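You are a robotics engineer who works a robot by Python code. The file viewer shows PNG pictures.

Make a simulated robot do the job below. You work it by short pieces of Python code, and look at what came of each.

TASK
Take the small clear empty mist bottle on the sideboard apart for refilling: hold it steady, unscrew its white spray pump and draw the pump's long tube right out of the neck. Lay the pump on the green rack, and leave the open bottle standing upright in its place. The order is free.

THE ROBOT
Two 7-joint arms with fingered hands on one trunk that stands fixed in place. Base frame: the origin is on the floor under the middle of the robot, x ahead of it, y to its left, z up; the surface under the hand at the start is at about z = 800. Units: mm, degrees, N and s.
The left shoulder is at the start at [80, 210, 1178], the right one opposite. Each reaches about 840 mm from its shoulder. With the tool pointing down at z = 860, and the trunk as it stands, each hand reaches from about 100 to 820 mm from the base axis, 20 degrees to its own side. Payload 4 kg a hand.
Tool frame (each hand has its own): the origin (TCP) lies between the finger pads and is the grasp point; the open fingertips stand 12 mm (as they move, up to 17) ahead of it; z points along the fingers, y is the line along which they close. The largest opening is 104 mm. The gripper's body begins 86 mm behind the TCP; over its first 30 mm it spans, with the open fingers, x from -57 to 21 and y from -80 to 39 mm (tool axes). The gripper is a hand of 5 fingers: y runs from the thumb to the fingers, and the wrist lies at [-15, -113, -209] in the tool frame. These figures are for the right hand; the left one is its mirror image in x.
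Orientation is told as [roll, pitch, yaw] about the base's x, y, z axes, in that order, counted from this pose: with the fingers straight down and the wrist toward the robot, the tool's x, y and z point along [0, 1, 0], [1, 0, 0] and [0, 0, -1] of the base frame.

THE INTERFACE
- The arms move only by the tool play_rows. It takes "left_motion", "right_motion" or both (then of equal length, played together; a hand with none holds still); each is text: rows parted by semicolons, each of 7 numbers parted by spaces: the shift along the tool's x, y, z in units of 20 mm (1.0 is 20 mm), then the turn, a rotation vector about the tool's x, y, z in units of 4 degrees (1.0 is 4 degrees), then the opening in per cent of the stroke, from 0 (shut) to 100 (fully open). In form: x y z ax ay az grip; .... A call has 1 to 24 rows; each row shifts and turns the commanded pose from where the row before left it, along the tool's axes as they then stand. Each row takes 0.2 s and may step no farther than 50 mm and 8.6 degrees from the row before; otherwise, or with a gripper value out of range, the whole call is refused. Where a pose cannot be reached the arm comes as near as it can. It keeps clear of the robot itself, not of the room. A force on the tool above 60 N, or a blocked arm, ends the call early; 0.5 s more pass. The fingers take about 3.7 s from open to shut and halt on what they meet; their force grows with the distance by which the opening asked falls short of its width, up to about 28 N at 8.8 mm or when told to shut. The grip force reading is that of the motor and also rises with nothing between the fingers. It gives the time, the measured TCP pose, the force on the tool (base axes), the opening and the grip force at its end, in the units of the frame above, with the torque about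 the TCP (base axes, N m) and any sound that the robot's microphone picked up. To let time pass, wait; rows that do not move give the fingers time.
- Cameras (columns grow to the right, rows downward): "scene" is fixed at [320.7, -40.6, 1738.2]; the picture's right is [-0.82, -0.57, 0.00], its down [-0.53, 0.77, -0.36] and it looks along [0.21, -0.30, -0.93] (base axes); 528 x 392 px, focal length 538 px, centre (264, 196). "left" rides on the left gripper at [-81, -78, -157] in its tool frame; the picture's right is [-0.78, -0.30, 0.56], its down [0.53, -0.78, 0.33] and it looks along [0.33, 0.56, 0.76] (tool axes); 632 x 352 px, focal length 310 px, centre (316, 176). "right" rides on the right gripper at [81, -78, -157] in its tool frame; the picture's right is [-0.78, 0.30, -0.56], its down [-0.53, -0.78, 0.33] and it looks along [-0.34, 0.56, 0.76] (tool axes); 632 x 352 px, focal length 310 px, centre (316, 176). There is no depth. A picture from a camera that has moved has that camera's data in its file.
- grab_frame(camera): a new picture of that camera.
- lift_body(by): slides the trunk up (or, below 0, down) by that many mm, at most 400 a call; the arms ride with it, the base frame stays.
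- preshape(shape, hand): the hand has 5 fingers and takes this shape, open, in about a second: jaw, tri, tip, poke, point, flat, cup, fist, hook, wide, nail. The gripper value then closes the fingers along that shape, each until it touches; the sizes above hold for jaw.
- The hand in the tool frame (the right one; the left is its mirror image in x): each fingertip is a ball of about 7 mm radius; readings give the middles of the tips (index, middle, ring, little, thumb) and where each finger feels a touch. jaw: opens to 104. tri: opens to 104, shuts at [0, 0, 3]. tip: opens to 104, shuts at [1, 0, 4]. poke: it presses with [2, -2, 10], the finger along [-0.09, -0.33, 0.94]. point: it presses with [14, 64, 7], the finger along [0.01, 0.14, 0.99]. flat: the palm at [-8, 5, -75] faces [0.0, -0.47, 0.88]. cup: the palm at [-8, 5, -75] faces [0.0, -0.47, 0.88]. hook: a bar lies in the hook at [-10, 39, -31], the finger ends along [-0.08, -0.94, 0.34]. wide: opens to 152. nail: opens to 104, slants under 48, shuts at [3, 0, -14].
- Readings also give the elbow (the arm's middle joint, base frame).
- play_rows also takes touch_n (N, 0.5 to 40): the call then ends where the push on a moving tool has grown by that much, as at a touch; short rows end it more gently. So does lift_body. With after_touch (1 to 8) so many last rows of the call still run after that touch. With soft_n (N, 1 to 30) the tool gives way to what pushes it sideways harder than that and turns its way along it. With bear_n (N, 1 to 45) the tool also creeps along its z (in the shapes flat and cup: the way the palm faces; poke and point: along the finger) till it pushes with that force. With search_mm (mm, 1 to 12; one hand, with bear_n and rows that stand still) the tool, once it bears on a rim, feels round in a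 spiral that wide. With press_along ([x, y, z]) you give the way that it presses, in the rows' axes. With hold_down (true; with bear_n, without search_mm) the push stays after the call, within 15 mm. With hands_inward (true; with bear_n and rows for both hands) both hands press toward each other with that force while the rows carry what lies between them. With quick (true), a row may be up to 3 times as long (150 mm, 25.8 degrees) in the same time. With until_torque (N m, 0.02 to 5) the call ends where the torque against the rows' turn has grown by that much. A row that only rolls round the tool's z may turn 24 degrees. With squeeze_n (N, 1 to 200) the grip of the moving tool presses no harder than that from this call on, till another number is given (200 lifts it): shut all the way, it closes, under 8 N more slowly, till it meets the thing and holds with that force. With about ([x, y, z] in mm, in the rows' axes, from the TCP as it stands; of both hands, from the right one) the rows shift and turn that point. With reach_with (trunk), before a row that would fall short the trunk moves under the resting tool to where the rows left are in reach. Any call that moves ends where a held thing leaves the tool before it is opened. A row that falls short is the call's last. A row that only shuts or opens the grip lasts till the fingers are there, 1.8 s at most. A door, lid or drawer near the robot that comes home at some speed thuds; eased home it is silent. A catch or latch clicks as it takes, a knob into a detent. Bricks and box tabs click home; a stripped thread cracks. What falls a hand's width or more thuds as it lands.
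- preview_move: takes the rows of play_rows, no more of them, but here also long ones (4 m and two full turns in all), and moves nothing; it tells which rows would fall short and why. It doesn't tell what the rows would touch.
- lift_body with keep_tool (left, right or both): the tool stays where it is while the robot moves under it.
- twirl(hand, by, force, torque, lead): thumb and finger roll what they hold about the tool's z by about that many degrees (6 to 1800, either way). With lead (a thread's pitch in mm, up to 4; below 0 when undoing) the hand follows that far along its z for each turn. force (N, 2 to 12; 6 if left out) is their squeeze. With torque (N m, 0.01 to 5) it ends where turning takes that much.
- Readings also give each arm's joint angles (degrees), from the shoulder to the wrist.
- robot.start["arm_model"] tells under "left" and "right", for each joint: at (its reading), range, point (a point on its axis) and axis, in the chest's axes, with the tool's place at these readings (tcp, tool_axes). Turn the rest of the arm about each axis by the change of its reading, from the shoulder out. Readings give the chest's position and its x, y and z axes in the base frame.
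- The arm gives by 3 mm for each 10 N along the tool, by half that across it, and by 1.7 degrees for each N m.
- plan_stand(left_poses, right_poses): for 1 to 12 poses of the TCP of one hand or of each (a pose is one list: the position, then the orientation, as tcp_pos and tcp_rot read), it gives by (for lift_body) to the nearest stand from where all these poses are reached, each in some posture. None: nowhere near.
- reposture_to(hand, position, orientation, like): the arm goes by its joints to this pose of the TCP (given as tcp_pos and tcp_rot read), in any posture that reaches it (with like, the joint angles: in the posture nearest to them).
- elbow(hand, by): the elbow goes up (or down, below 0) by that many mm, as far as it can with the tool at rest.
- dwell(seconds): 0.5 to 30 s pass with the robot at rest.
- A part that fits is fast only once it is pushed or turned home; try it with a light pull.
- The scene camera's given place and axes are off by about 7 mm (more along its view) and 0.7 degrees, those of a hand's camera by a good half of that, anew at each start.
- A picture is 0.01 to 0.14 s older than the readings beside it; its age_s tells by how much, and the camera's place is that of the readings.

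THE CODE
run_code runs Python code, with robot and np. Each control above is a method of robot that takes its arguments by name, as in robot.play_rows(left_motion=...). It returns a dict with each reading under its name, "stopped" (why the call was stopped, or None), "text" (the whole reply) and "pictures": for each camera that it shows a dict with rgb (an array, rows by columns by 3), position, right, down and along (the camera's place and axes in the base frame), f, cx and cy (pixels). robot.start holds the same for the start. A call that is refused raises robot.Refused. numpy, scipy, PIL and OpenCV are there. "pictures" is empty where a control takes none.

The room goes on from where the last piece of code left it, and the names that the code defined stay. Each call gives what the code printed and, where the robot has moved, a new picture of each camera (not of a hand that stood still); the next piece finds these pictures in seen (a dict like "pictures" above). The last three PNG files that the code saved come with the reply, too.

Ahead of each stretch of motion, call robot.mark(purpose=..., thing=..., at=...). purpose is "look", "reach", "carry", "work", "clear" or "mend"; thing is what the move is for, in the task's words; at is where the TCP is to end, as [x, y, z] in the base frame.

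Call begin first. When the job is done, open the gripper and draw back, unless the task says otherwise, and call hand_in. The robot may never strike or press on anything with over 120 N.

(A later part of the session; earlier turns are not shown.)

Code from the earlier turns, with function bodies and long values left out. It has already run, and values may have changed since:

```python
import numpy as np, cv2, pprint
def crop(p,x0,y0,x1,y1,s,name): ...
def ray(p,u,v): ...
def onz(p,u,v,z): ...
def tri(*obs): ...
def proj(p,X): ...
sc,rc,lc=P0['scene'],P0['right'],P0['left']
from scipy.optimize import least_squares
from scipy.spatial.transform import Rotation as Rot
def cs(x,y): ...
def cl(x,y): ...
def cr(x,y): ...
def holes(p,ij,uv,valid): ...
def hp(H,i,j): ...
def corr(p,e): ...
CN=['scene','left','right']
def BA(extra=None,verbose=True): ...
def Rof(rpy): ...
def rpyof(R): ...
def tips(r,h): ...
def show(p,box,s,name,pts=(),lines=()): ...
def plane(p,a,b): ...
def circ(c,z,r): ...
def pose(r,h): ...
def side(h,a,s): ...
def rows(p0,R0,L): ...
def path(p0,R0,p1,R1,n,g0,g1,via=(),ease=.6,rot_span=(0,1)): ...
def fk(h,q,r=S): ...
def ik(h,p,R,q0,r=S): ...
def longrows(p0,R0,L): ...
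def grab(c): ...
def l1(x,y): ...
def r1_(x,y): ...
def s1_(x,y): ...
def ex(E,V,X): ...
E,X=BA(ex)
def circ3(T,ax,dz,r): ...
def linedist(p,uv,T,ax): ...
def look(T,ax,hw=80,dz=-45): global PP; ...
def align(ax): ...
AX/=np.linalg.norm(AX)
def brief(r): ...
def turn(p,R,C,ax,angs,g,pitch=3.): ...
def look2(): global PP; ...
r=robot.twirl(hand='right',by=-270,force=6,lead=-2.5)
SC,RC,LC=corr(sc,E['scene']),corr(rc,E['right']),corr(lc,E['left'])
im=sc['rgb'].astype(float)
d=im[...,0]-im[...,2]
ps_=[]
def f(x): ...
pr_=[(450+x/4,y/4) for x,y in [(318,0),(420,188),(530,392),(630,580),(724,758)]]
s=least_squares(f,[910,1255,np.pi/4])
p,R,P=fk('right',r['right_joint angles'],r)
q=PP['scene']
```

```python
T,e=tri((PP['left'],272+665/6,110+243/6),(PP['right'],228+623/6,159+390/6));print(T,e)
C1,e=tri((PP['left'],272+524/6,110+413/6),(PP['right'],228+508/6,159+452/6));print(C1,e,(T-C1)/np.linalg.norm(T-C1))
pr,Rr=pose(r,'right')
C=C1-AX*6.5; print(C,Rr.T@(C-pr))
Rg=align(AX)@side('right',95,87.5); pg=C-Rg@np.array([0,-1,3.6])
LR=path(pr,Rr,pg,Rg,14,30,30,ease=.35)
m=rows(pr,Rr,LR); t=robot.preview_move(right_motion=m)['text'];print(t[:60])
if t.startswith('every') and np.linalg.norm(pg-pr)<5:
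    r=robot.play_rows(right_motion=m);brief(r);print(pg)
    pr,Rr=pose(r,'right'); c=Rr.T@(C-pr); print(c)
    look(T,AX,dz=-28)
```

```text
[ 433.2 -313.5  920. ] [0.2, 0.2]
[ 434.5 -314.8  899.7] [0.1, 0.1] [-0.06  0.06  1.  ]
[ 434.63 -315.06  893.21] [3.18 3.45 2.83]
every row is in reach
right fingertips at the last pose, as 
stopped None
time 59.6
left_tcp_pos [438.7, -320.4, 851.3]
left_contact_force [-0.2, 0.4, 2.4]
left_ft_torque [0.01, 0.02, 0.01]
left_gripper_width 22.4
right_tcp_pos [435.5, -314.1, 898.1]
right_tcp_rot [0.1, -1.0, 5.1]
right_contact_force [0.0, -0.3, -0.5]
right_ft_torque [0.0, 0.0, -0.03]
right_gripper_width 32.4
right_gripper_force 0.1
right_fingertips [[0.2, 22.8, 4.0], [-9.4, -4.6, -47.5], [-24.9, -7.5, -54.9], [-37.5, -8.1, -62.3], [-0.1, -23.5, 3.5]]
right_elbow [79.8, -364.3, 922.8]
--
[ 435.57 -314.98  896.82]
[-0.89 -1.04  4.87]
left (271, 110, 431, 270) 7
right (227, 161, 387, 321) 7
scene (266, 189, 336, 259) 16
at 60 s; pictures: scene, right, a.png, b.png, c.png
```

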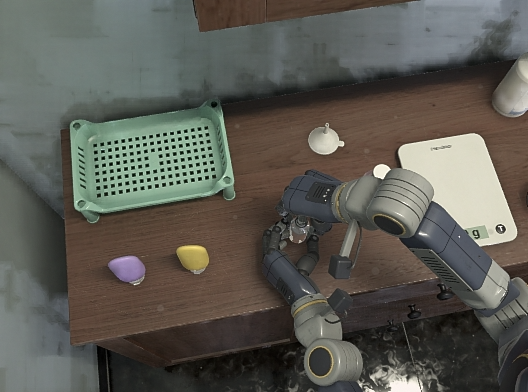

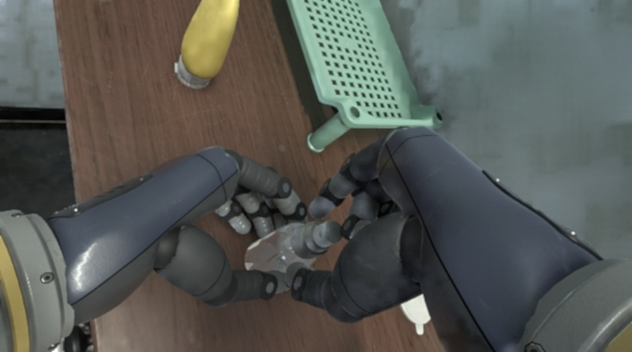

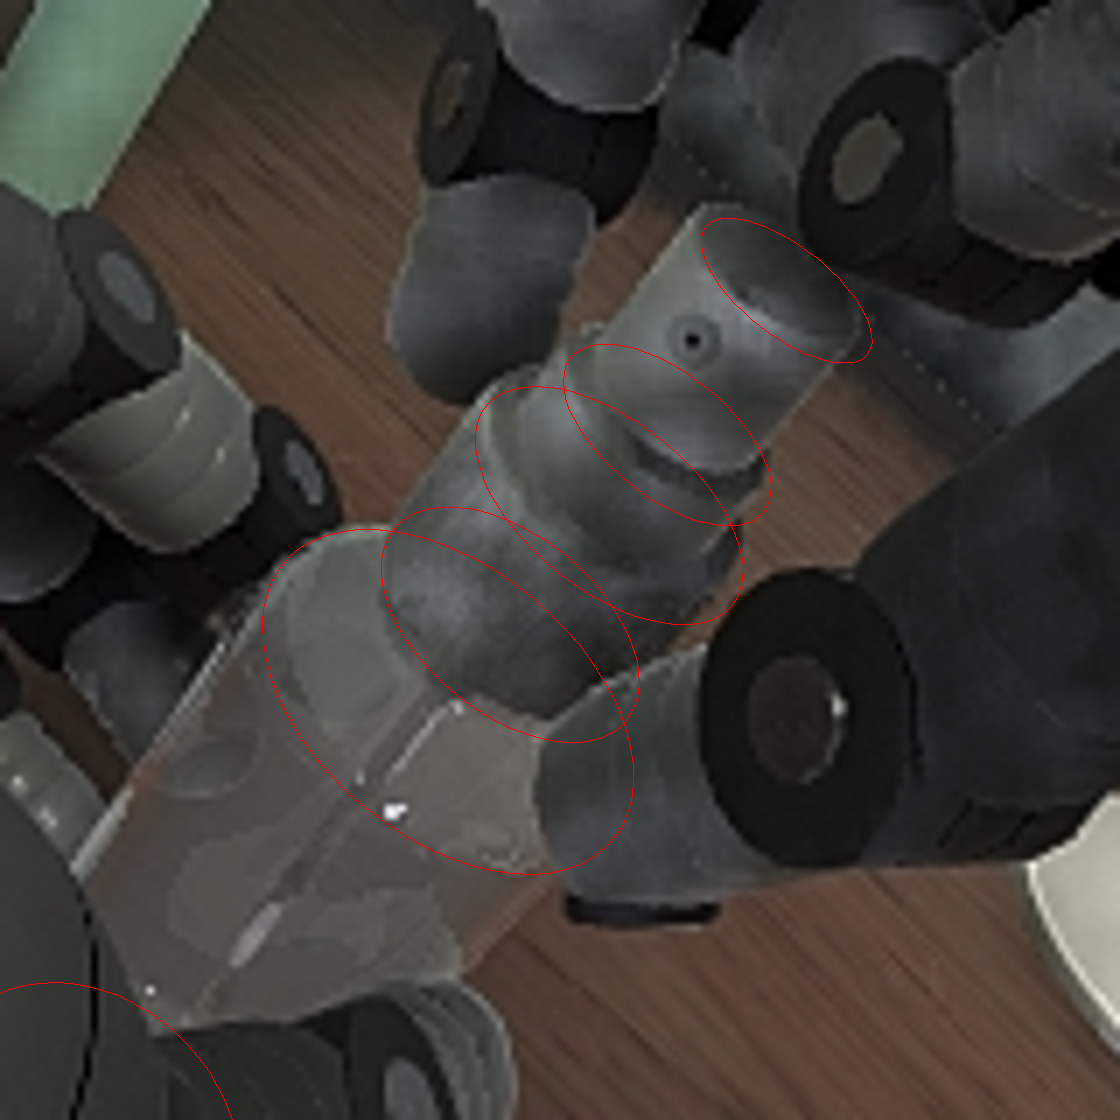

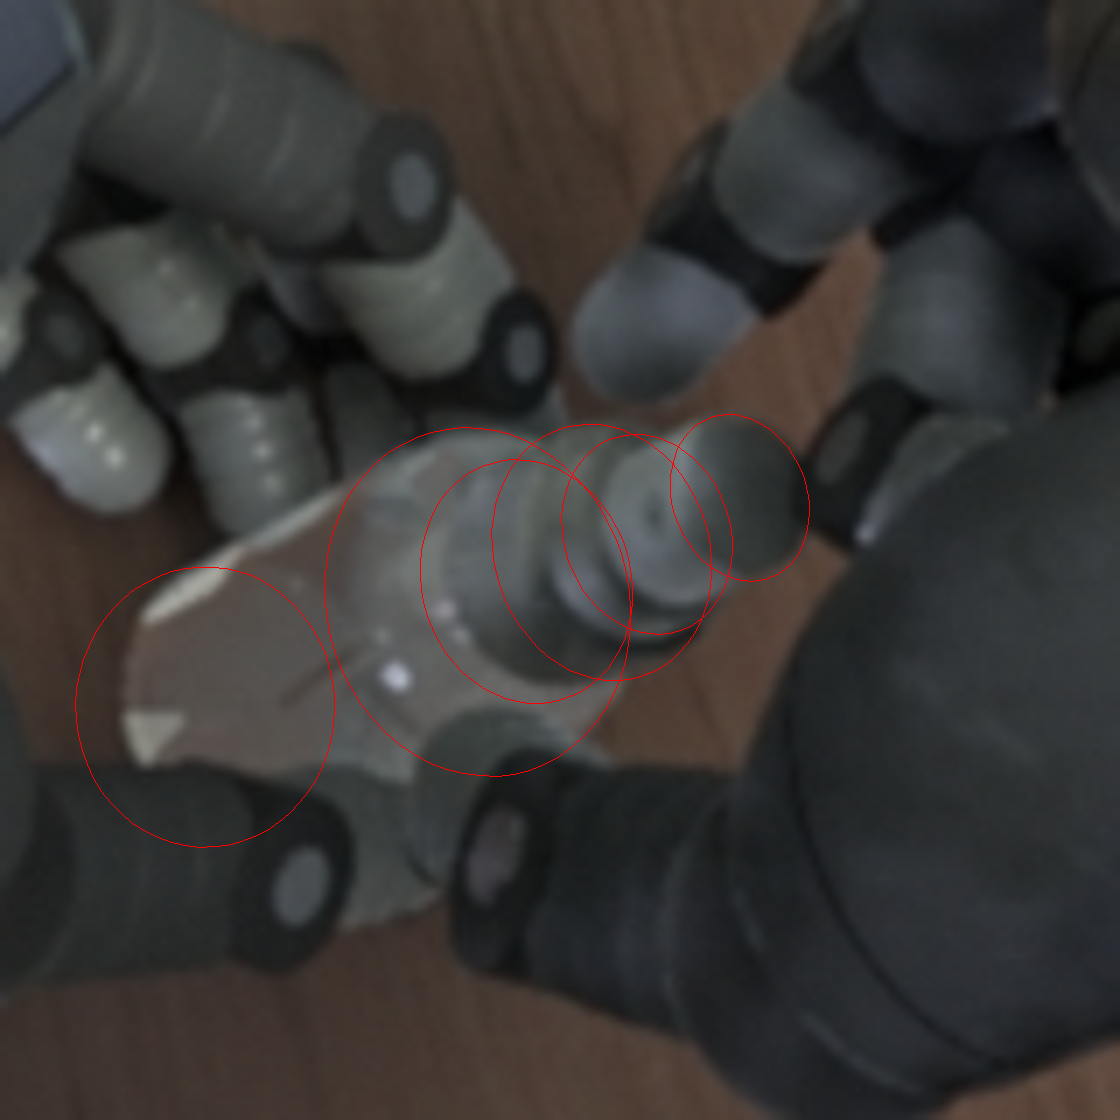

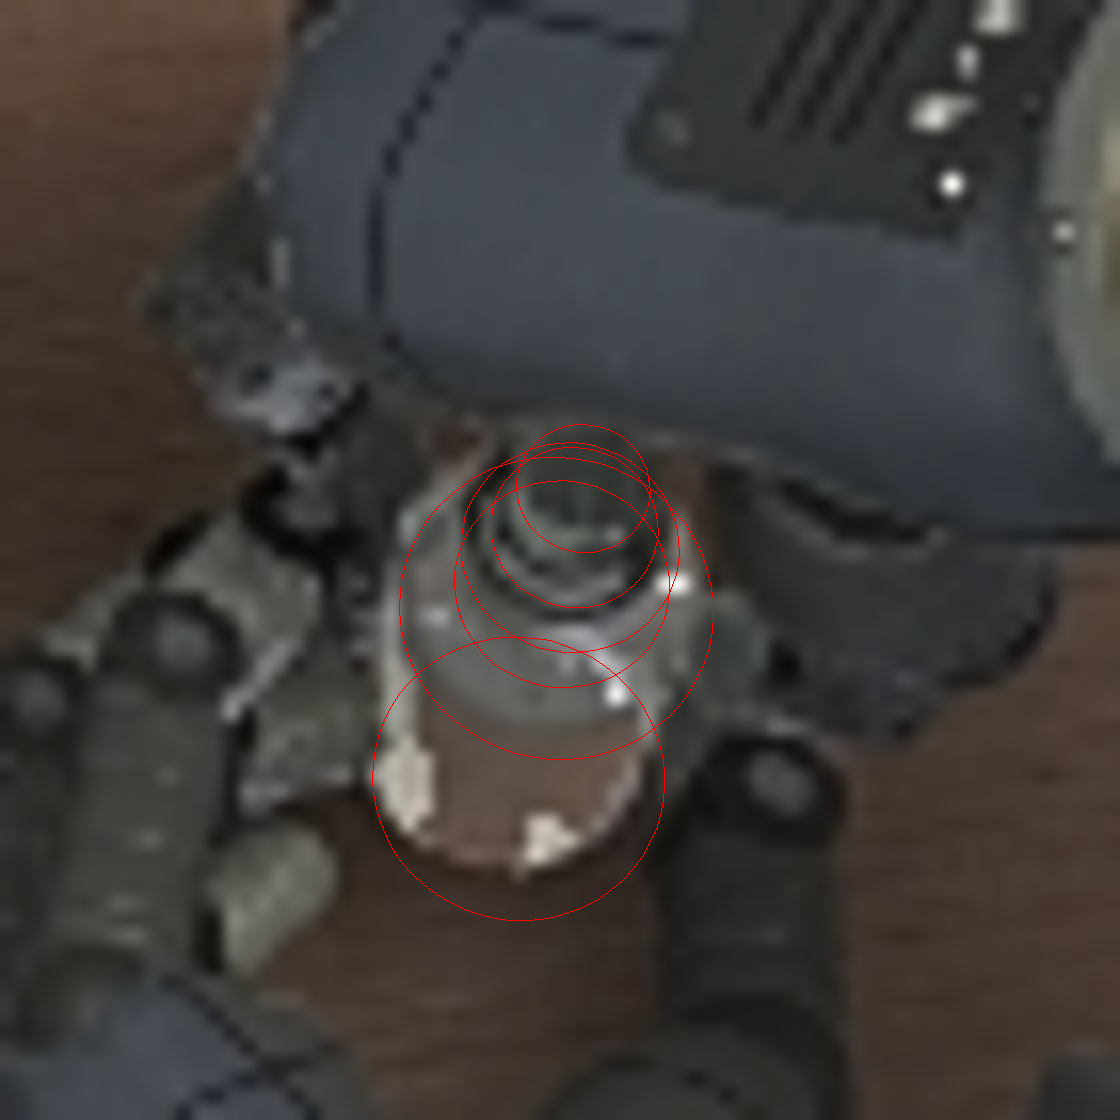

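```python
r=robot.twirl(hand='right',by=-540,force=6,lead=-2.5);print(r['text'])
look2()
```

```text
time: 81.1
left_tcp_pos: [439.2, -321.5, 850.7]
left_tcp_rot: [-68.4, -3.7, 14.7]
left_contact_force: [0.2, -0.8, 0.4]
left_ft_torque: [0.04, 0.06, 0.01]
left_gripper_width: 22.4
left_gripper_force: 23.0
left_shape: jaw
left_fingertips: [[-6.1, 18.3, 4.7], [11.5, 19.6, 3.8], [26.6, 15.1, 0.2], [42.6, 16.5, -12.4], [-1.0, -21.9, 4.0]]
left_touch: [[-6.8, 14.4, 3.5], [10.3, 15.1, 4.7], [25.5, 10.8, 2.8], -, [-2.2, -15.4, 2.6]]
left_joint angles: [-90.8, 32.8, 51.3, 62.2, -75.0, -14.6, 125.4]
left_elbow: [60.8, 58.5, 917.6]
right_tcp_pos: [437.7, -313.9, 905.1]
right_tcp_rot: [-0.4, 0.5, -174.4]
right_contact_force: [-0.2, -0.6, 1.0]
right_ft_torque: [0.0, 0.0, 0.01]
right_gripper_width: 17.3
right_gripper_force: 6.9
right_shape: tip
right_fingertips: [[1.1, 15.2, 4.1], [-8.2, -2.9, -57.7], [-25.5, -4.3, -65.8], [-36.7, -4.6, -71.0], [-0.1, -16.9, 3.3]]
right_touch: [[0.9, 9.6, 4.2], -, -, -, [1.2, -12.1, 2.5]]
right_joint angles: [42.8, 90.2, -103.1, 68.2, 107.5, -112.2, -159.7]
right_elbow: [284.2, -429.8, 1181.3]
trunk travel left (down, up): [-550.0, 290.0]
chest position: [1.8, -1.7, 1175.7]
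chest axes: [[1.0, 0.0, -0.0023], [0.0, 1.0, 0.0017], [0.0023, -0.0017, 1.0]]
fingers rolled: -360.0
strokes: 3
stopped: it has come off its thread and is still held
at 81 s; pictures: scene, right, a.png, b.png
```

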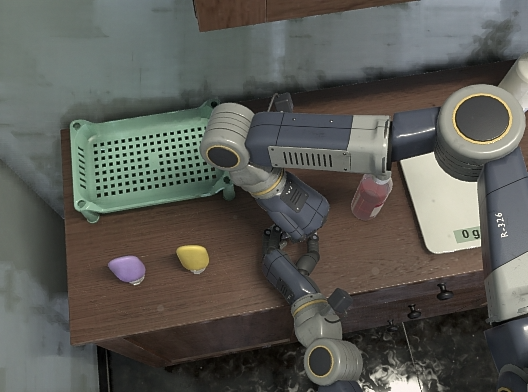

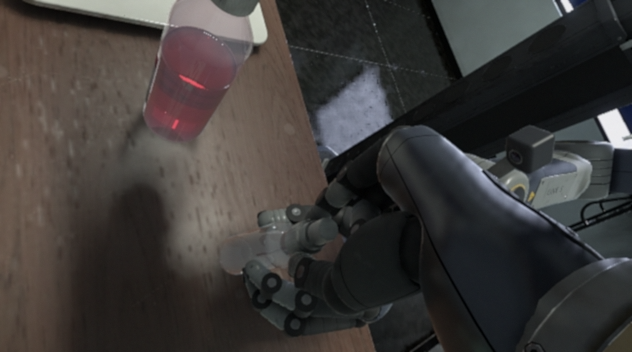

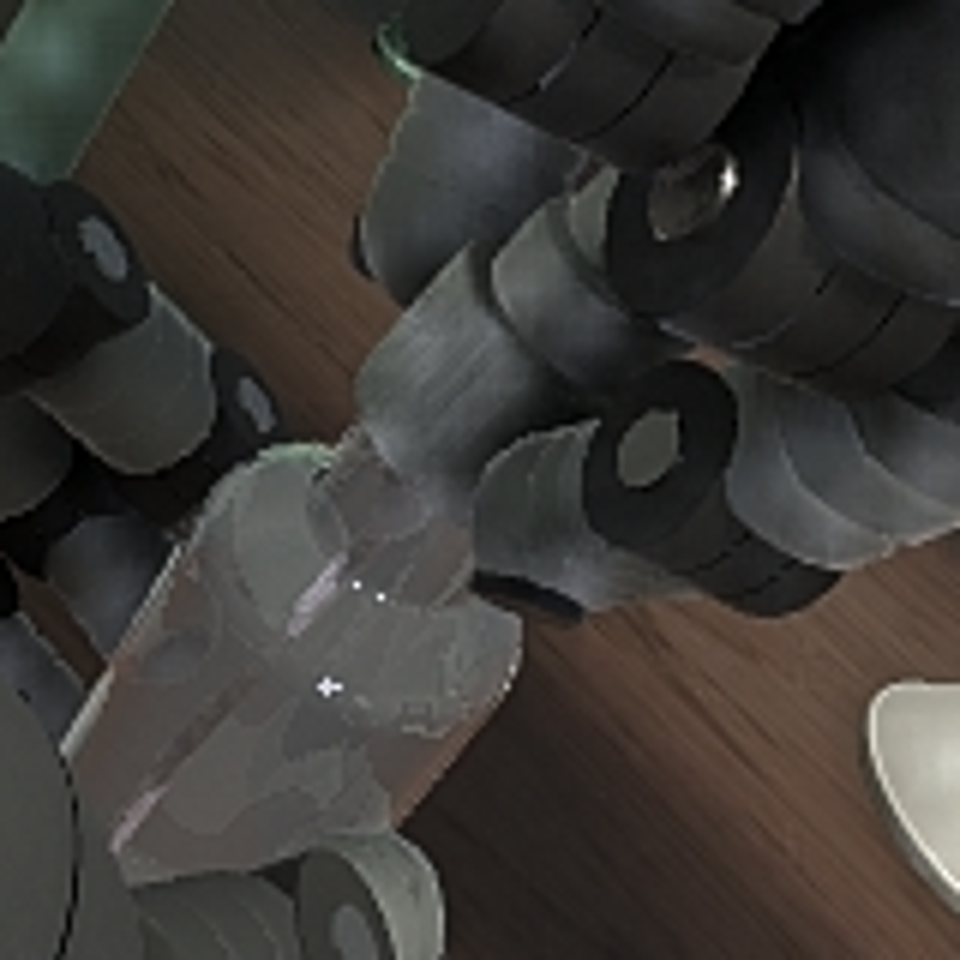

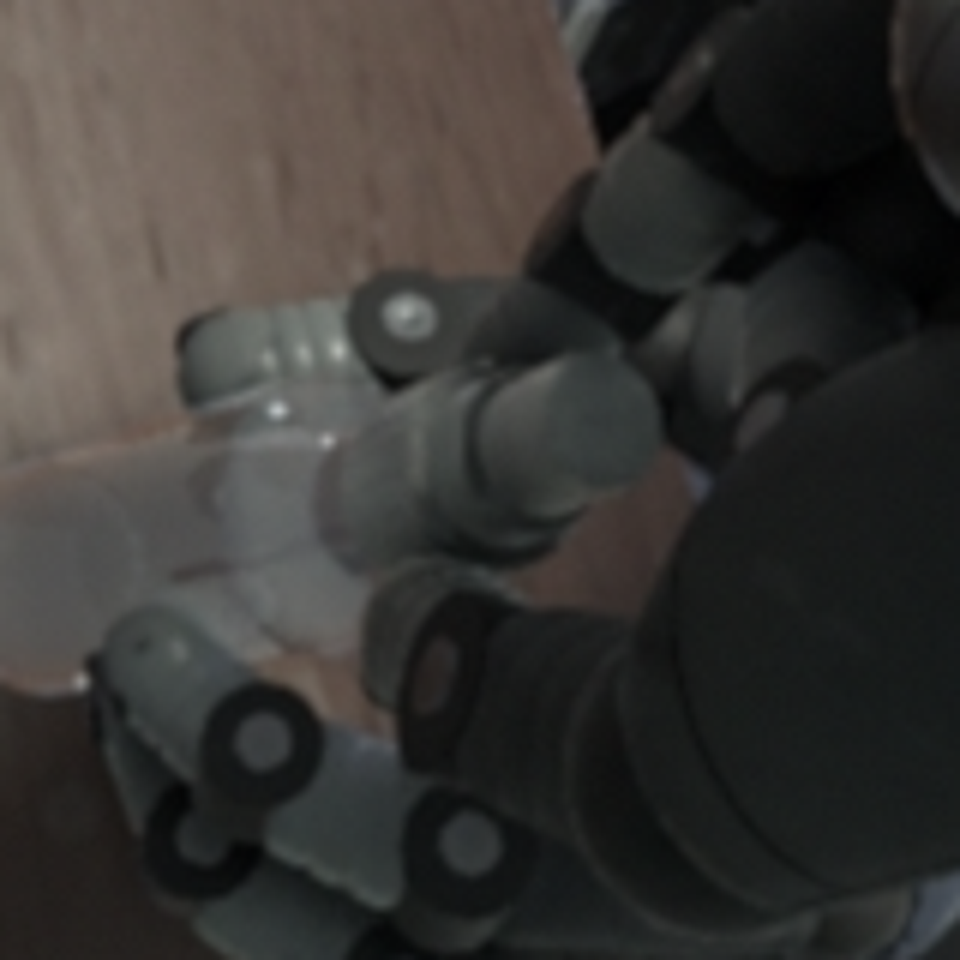

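```python
def L6(x,y): return ('left',(272+x/6,110+y/6))
def R6(x,y): return ('right',(228+x/6,159+y/6))
def fitbottle(sil):
    def f(x):
        ax=np.array([x[0],x[1],1]);ax/=np.linalg.norm(ax)
        return [linedist(PP[c],uv,np.array([x[2],x[3],850]),ax)-16.4 for c,uv in sil]
    s=least_squares(f,[0,0,438,-320]);print(s.x,s.fun); ax=np.array([*s.x[:2],1]); return np.array([*s.x[2:],850]),ax/np.linalg.norm(ax)
Bc,AX=fitbottle([L6(210,500),L6(140,615),L6(65,742),L6(500,705),L6(395,820),R6(30,462),R6(170,425),R6(60,695),R6(260,680)])
pr,Rr=pose(r,'right'); print('neck top',Bc+AX*43,'pinch',pr+Rr@[1,-1.2,3.4],'tool z',Rr[:,2])
def cabclear(P):
    pts=[(P[3],55)]+[(P[4]*(1-t)+P[5]*t,48) for t in np.linspace(0,1,6)]
    o=[]
    for p,rad in pts:
        dx=max((891-(p[0]-p[1]))/2**.5,0);dz=max(1281-p[2],0);o.append(np.hypot(dx,dz)-rad)
    return min(o)
def sim(h,L,r,every=2):
    q=np.array(r[h+'_joint angles'])
    for i,(p,R,g) in enumerate(L):
        q,e=ik(h,p,R,q,r);P=fk(h,q,r)[2]
        if i%every==every-1 or i==len(L)-1: print(i,p.round(),q.round(),round(e,1),'elbow',P[3].round(),'wrist',P[5].round(),'cab',round(cabclear(P)))
    return q
up=(AX+[0,0,1])/np.linalg.norm(AX+[0,0,1])
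for da in (0,-60):
    R1=Rot.from_rotvec(up*np.radians(da)).as_matrix()@Rr
    p1=pr+Rr@[1,-1.2,3.4]+up*90-R1@[1,-1.2,3.4]
    LR=path(pr,Rr,p1,R1,14,0,0,rot_span=(.18,1),ease=.5)
    print(robot.preview_move(right_motion=rows(pr,Rr,LR))['text']); sim('right',LR,r)
show(PP['left'],(200,40,560,320),3,'a.png',lines=[circ3(Bc,AX,d,rr) for d,rr in[(-48,16.4),(22,16.4),(31,9),(43,9)]])
```

```text
[  -0.01    0.12  436.61 -317.88] [-0.44 -0.02  0.3  -0.02 -1.07  0.39  0.55  0.3  -0.29]
neck top [ 436.32 -312.81  892.7 ] pinch [ 439.02 -314.75  901.7 ] tool z [ 0.01  0.01 -1.  ]
right hand would fall short: row 12, 13, 14 (row 12: the arm would meet the robot's body; short by 6.0 mm and 0.0 degrees; another posture of the arm reaches the last pose; with reach_with the robot looks for a place from which the rows are in reach)
right fingertips at the last pose, as now bent (base frame): [[421.0, -311.0, 991.0], [438.0, -300.0, 1053.0], [437.0, -283.0, 1061.0], [437.0, -271.0, 1067.0], [453.0, -307.0, 993.0]]
1 [ 438. -313.  914.] [  43.   91. -103.   67.  108. -113. -160.] 0.0 elbow [ 287. -427. 1185.] wrist [ 547. -289. 1124.] cab 103
3 [ 438. -313.  927.] [  43.   92. -102.   68.  109. -114. -160.] 0.0 elbow [ 286. -427. 1192.] wrist [ 547. -288. 1137.] cab 98
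5 [ 438. -312.  942.] [  43.   95. -102.   68.  111. -115. -160.] 0.0 elbow [ 286. -426. 1205.] wrist [ 547. -287. 1152.] cab 86
7 [ 438. -311.  958.] [  42.   98. -104.   68.  115. -115. -160.] 0.0 elbow [ 285. -424. 1222.] wrist [ 547. -286. 1168.] cab 71
9 [ 437. -310.  973.] [  42.  101. -105.   68.  118. -115. -161.] 0.0 elbow [ 284. -420. 1239.] wrist [ 547. -285. 1183.] cab 58
11 [ 437. -309.  986.] [  42.  104. -107.   68.  121. -115. -161.] 0.0 elbow [ 283. -416. 1254.] wrist [ 547. -285. 1196.] cab 46
13 [ 437. -309.  995.] [  41.  106. -108.   68.  123. -115. -162.] 0.0 elbow [ 282. -413. 1264.] wrist [ 547. -284. 1205.] cab 39
every row is in reach
right fingertips at the last pose, as now bent (base frame): [[428.0, -296.0, 990.0], [442.0, -304.0, 1054.0], [455.0, -294.0, 1062.0], [465.0, -288.0, 1068.0], [447.0, -322.0, 994.0]]
1 [ 438. -313.  914.] [  43.   91. -103.   67.  108. -113. -160.] 0.0 elbow [ 287. -426. 1185.] wrist [ 548. -289. 1124.] cab 103
3 [ 438. -312.  927.] [  43.   92. -101.   67.  110. -114. -157.] 0.0 elbow [ 284. -430. 1190.] wrist [ 548. -297. 1138.] cab 96
5 [ 438. -311.  942.] [  46.   93.  -99.   66.  116. -113. -146.] 0.0 elbow [ 273. -439. 1193.] wrist [ 546. -320. 1154.] cab 79
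7 [ 438. -310.  958.] [  49.   94.  -97.   67.  120. -111. -135.] 0.0 elbow [ 259. -449. 1198.] wrist [ 539. -342. 1172.] cab 61
9 [ 438. -309.  973.] [  53.   95.  -95.   68.  125. -107. -125.] 0.0 elbow [ 243. -460. 1204.] wrist [ 527. -362. 1188.] cab 45
11 [ 439. -308.  986.] [  56.   96.  -93.   71.  128. -104. -116.] 0.0 elbow [ 228. -469. 1209.] wrist [ 514. -376. 1202.] cab 31
13 [ 439. -308.  995.] [  59.   97.  -92.   72.  129. -101. -110.] 0.0 elbow [ 216. -474. 1213.] wrist [ 503. -385. 1211.] cab 22
at 81 s; pictures: scene, a.png
```

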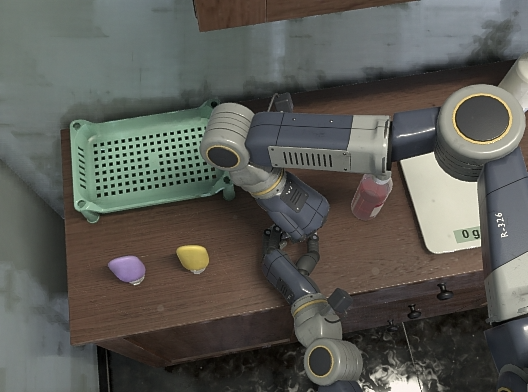

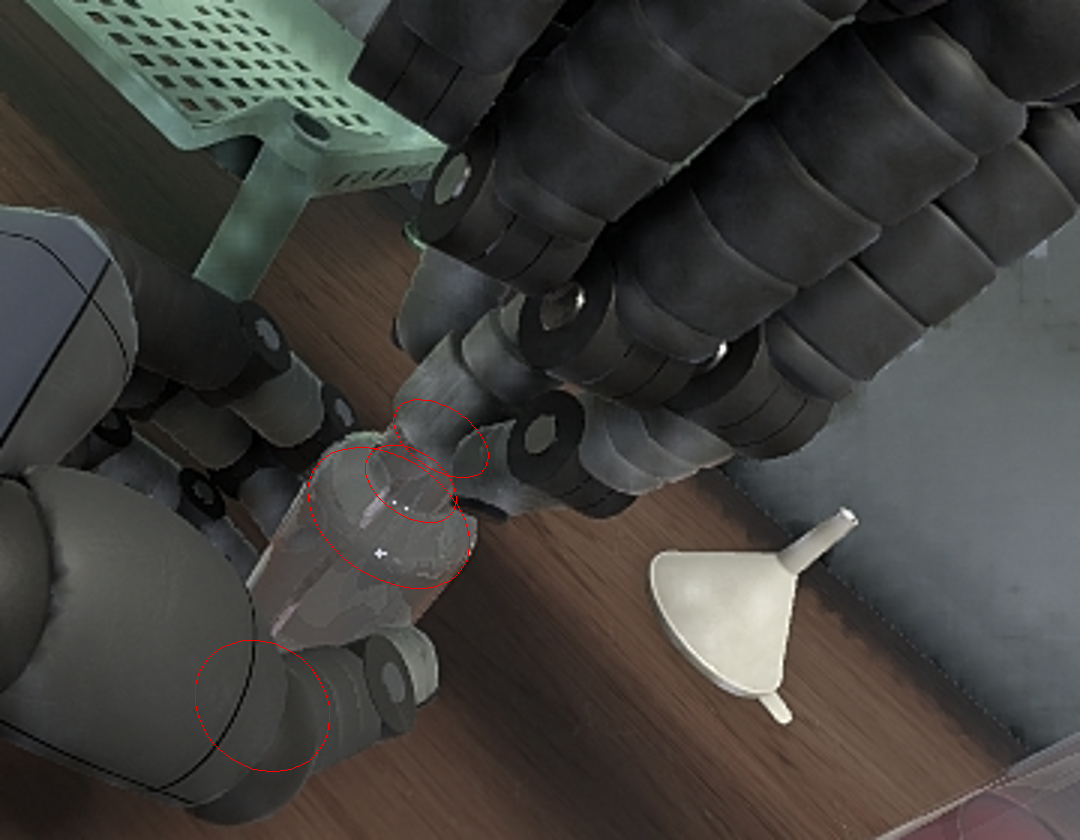

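```python
PC=np.array([1,-1.2,3.4])
up=np.array([-.015,.1,1]);up/=np.linalg.norm(up)
R1=Rot.from_rotvec(up*np.radians(-45)).as_matrix()@Rr
p1=pr+Rr@PC+up*86-R1@PC
LR=path(pr,Rr,p1,R1,14,0,0,rot_span=(.15,1),ease=.5)
m=rows(pr,Rr,LR);t=robot.preview_move(right_motion=m)['text'];print(t[:80]);sim('right',LR,r,7)
if t.startswith('every'):
    robot.mark(purpose='work',thing="pump's long tube",at=[round(v,1) for v in p1])
    r=robot.play_rows(right_motion=m,squeeze_n=7);print(r['text'])
    PP={c:corr(grab(c),E[c]) for c in CN}
    crop(PP['left'],230,0,632,320,3,'a.png');crop(PP['right'],180,130,400,330,5,'b.png')
```

```text
every row is in reach
right fingertips at the last pose, as now bent (base frame
6 [ 437. -309.  948.] [  47.   93.  -98.   68.  116. -112. -144.] 0.0 elbow [ 269. -442. 1196.] wrist [ 542. -321. 1162.] cab 73
13 [ 437. -305.  991.] [  55.   97.  -93.   72.  126. -106. -121.] 0.0 elbow [ 234. -464. 1213.] wrist [ 516. -361. 1208.] cab 25
time: 84.4
left_tcp_pos: [439.0, -321.4, 851.2]
left_tcp_rot: [-68.5, -3.8, 14.7]
left_contact_force: [0.4, 0.3, 0.7]
left_ft_torque: [0.0, -0.03, 0.05]
left_gripper_width: 22.4
left_gripper_force: 22.9
left_shape: jaw
left_fingertips: [[-4.7, 17.6, 4.3], [11.2, 20.5, 3.7], [26.6, 15.1, 0.2], [42.6, 16.5, -12.4], [-0.9, -20.9, 3.1]]
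left_touch: [[-3.8, 13.6, 3.8], [9.4, 15.5, 3.8], [25.3, 11.7, 2.6], -, [-0.7, -16.0, 2.0]]
left_joint angles: [-90.8, 32.8, 51.3, 62.2, -75.0, -14.6, 125.5]
left_elbow: [60.8, 58.5, 917.6]
right_tcp_pos: [436.6, -305.2, 991.1]
right_tcp_rot: [-2.5, 4.4, 140.9]
right_contact_force: [0.6, 0.8, 0.0]
right_ft_torque: [0.01, -0.02, 0.0]
right_gripper_width: 16.2
right_gripper_force: 3.7
right_shape: tip
right_fingertips: [[1.1, 15.2, 4.1], [-7.6, -2.2, -53.7], [-25.5, -4.7, -61.5], [-36.0, -6.8, -67.1], [-0.2, -17.7, 2.9]]
right_touch: [[0.4, 10.2, 5.0], -, -, -, [1.8, -11.9, 2.9]]
right_joint angles: [55.5, 99.0, -94.8, 73.0, 128.5, -103.9, -121.7]
right_elbow: [231.7, -462.3, 1224.6]
right joints allow a turn about the tool's z of: [80.0, -40.0]
trunk travel left (down, up): [-550.0, 290.0]
chest position: [1.5, -1.9, 1175.7]
chest axes: [[1.0, 0.0, -0.002], [0.0, 1.0, 0.0019], [0.002, -0.0019, 1.0]]
at 84 s; pictures: scene, right, a.png, b.png
```

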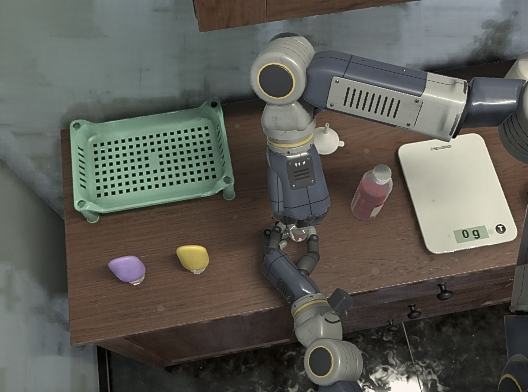

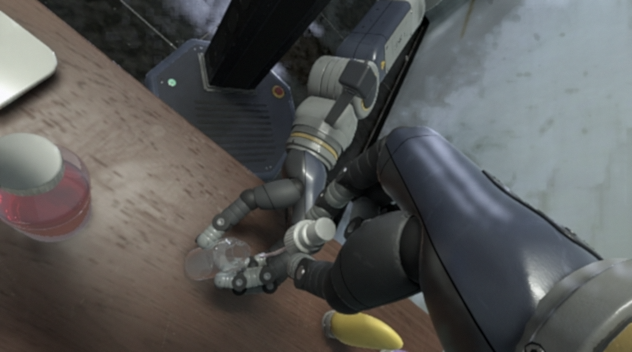

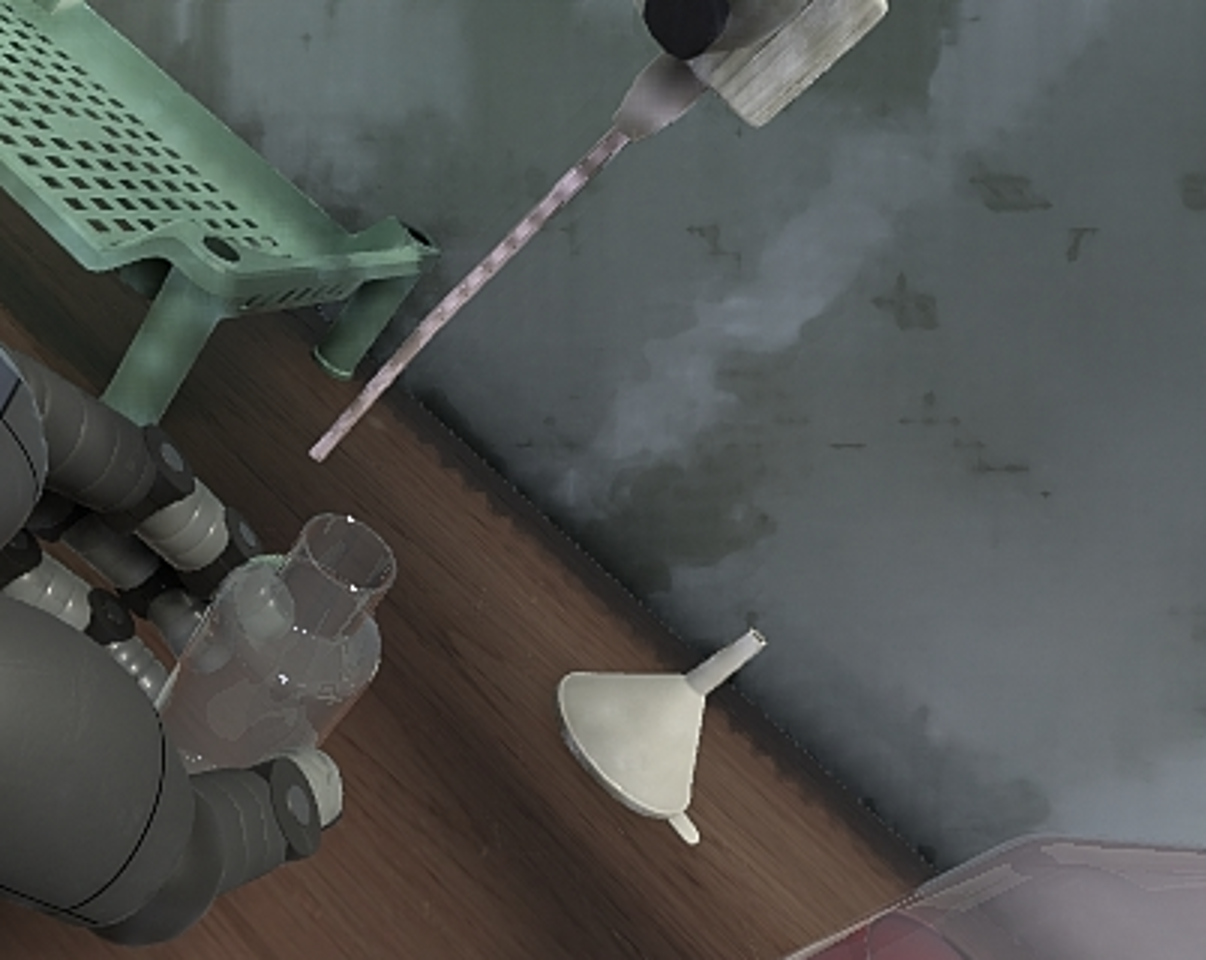

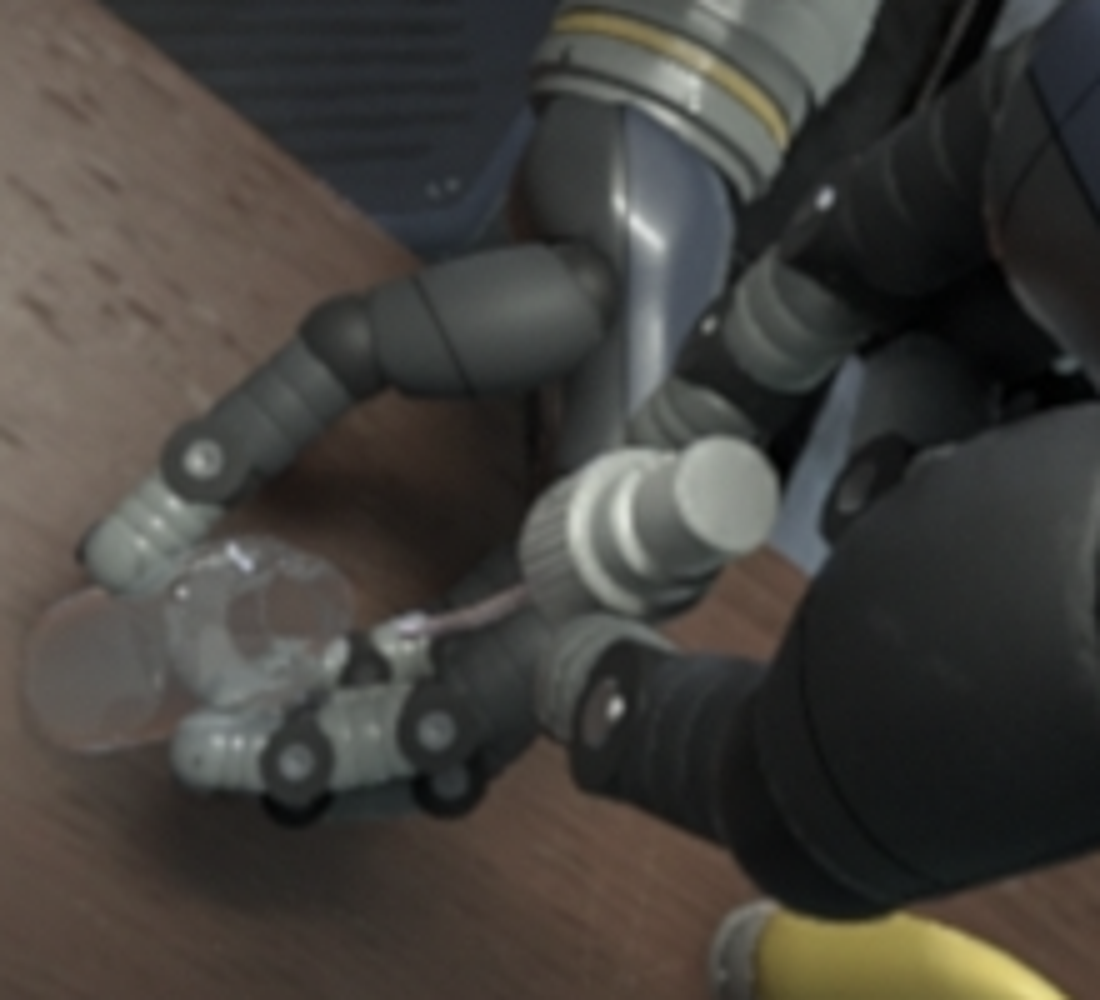

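```python
pr,Rr=pose(r,'right')
tip,e=tri((PP['left'],230+316/3,456/3),(PP['right'],180+330/5,130+655/5));print('tip',tip,e,Rr.T@(tip-pr))
o,d=ray(PP['right'],180+728/5,130+495/5);o=Rr.T@(o-pr);d=Rr.T@d
for t in np.arange(160,175,3.): h=o+d*t; print(h,np.linalg.norm(h-PC))
N,e=tri((PP['left'],230+348/3,552/3),(PP['right'],180+308/5,130+605/5));print('neck',N,e)
F=onz(PP['right'],180+97/5,130+675/5,N[2]-90);print('foot',F,(N-F)/np.linalg.norm(N-F))
Bc,AX=fitbottle([('left',(230+x/3,y/3)) for x,y in[(215,600),(160,705),(365,680),(322,740)]]+[('right',(180+x/5,130+y/5)) for x,y in[(60,592),(130,752)]])
print('front rim',tri((SC,*cs(962,630)),(LC,*cl(945,410))),tri((SC,*cs(320,728)),(LC,*cl(368,403))))
print('yellow ends',tri((SC,*cs(765,960)),(LC,*cl(598,638))),tri((SC,*cs(935,955)),(LC,*cl(752,668))))
```

```text
tip [ 447.1 -307.5  899.1] [5.6, 5.6] [-0.8  -2.51 92.59]
[ 12.91  -5.92 -35.61] 41.05945670607396
[ 11.59  -4.66 -33.23] 38.28736193740782
[ 10.28  -3.39 -30.85] 35.5522880171469
[  8.96  -2.12 -28.47] 32.863479462501694
[  7.65  -0.85 -26.09] 30.23328267837239
neck [ 435.3 -312.   894.1] [0.7, 0.7]
foot [ 441.52 -325.67  804.1 ] [-0.07  0.15  0.99]
[   0.03    0.12  441.39 -320.42] [0.28 0.13 0.18 0.24 0.07 0.16]
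front rim (array([ 601.5, -283.7,  847.2]), [2.4, 2.4]) (array([ 738.3, -148.3,  845. ]), [0.7, 0.7])
yellow ends (array([ 574.1, -162.1,  890.9]), [0.4, 0.4]) (array([ 530. , -185.5,  921.3]), [0.6, 0.6])
at 84 s; pictures: none, as the robot has not moved
```

```python
o,d=ray(PP['left'],230+316/3,456/3)
pts=[o+d*t for t in np.arange(140,185,5.)]
for P in pts: print(P,Rr.T@(P-pr),proj(PP['right'],P))
sil=[('left',(230+x/3,y/3)) for x,y in[(215,600),(160,705),(365,680),(322,740)]]+[('right',(180+x/5,130+y/5)) for x,y in[(60,592),(130,752)]]
def f(x):
    ax=np.array([x[0],x[1],1]);ax/=np.linalg.norm(ax);n=x[2:]
    return np.r_[[linedist(PP[c],uv,n,ax)-16.4 for c,uv in sil],proj(PP['left'],n)-(230+348/3,552/3),proj(PP['right'],n)-(180+308/5,130+605/5),proj(PP['right'],n-ax*90)-(180+97/5,130+675/5)]
s=least_squares(f,[0,.1,*N]);print(s.x,s.fun);N=s.x[2:];AX=np.array([*s.x[:2],1]);AX/=np.linalg.norm(AX);print(AX,N-AX*92)
ln=[circ3(N,AX,d,rr) for d,rr in[(-91,16.4),(-21,16.4),(-13,9),(0,9)]]
show(PP['right'],(180,210,340,300),7,'b.png',pts,ln)
show(PP['left'],(260,130,400,280),6,'a.png',[],ln)
show(PP['scene'],(260,200,330,270),12,'c.png',[],ln)
```

```text
[ 431.45 -292.52  912.69] [-3.22 17.97 77.47] [271.4  240.42]
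[ 435.27 -294.72  910.32] [-3.8  13.81 80.2 ] [268.69 245.68]
[ 439.08 -296.92  907.95] [-4.38  9.66 82.92] [265.98 250.94]
[ 442.9  -299.12  905.59] [-4.96  5.51 85.64] [263.28 256.2 ]
[ 446.71 -301.32  903.22] [-5.54  1.35 88.36] [260.57 261.46]
[ 450.53 -303.52  900.85] [-6.12 -2.8  91.08] [257.86 266.72]
[ 454.34 -305.73  898.48] [-6.7  -6.95 93.81] [255.15 271.98]
[ 458.16 -307.93  896.12] [ -7.28 -11.11  96.53] [252.44 277.25]
[ 461.97 -310.13  893.75] [ -7.86 -15.26  99.25] [249.73 282.51]
[  -0.05    0.16  435.87 -311.73  893.98] [ 0.1   0.01 -0.97 -0.47  1.84  1.   -0.05  0.36  1.08  0.96 -0.18 -0.75]
[-0.05  0.16  0.99] [ 440.8  -326.33  803.28]
at 84 s; pictures: b.png, a.png, c.png
```

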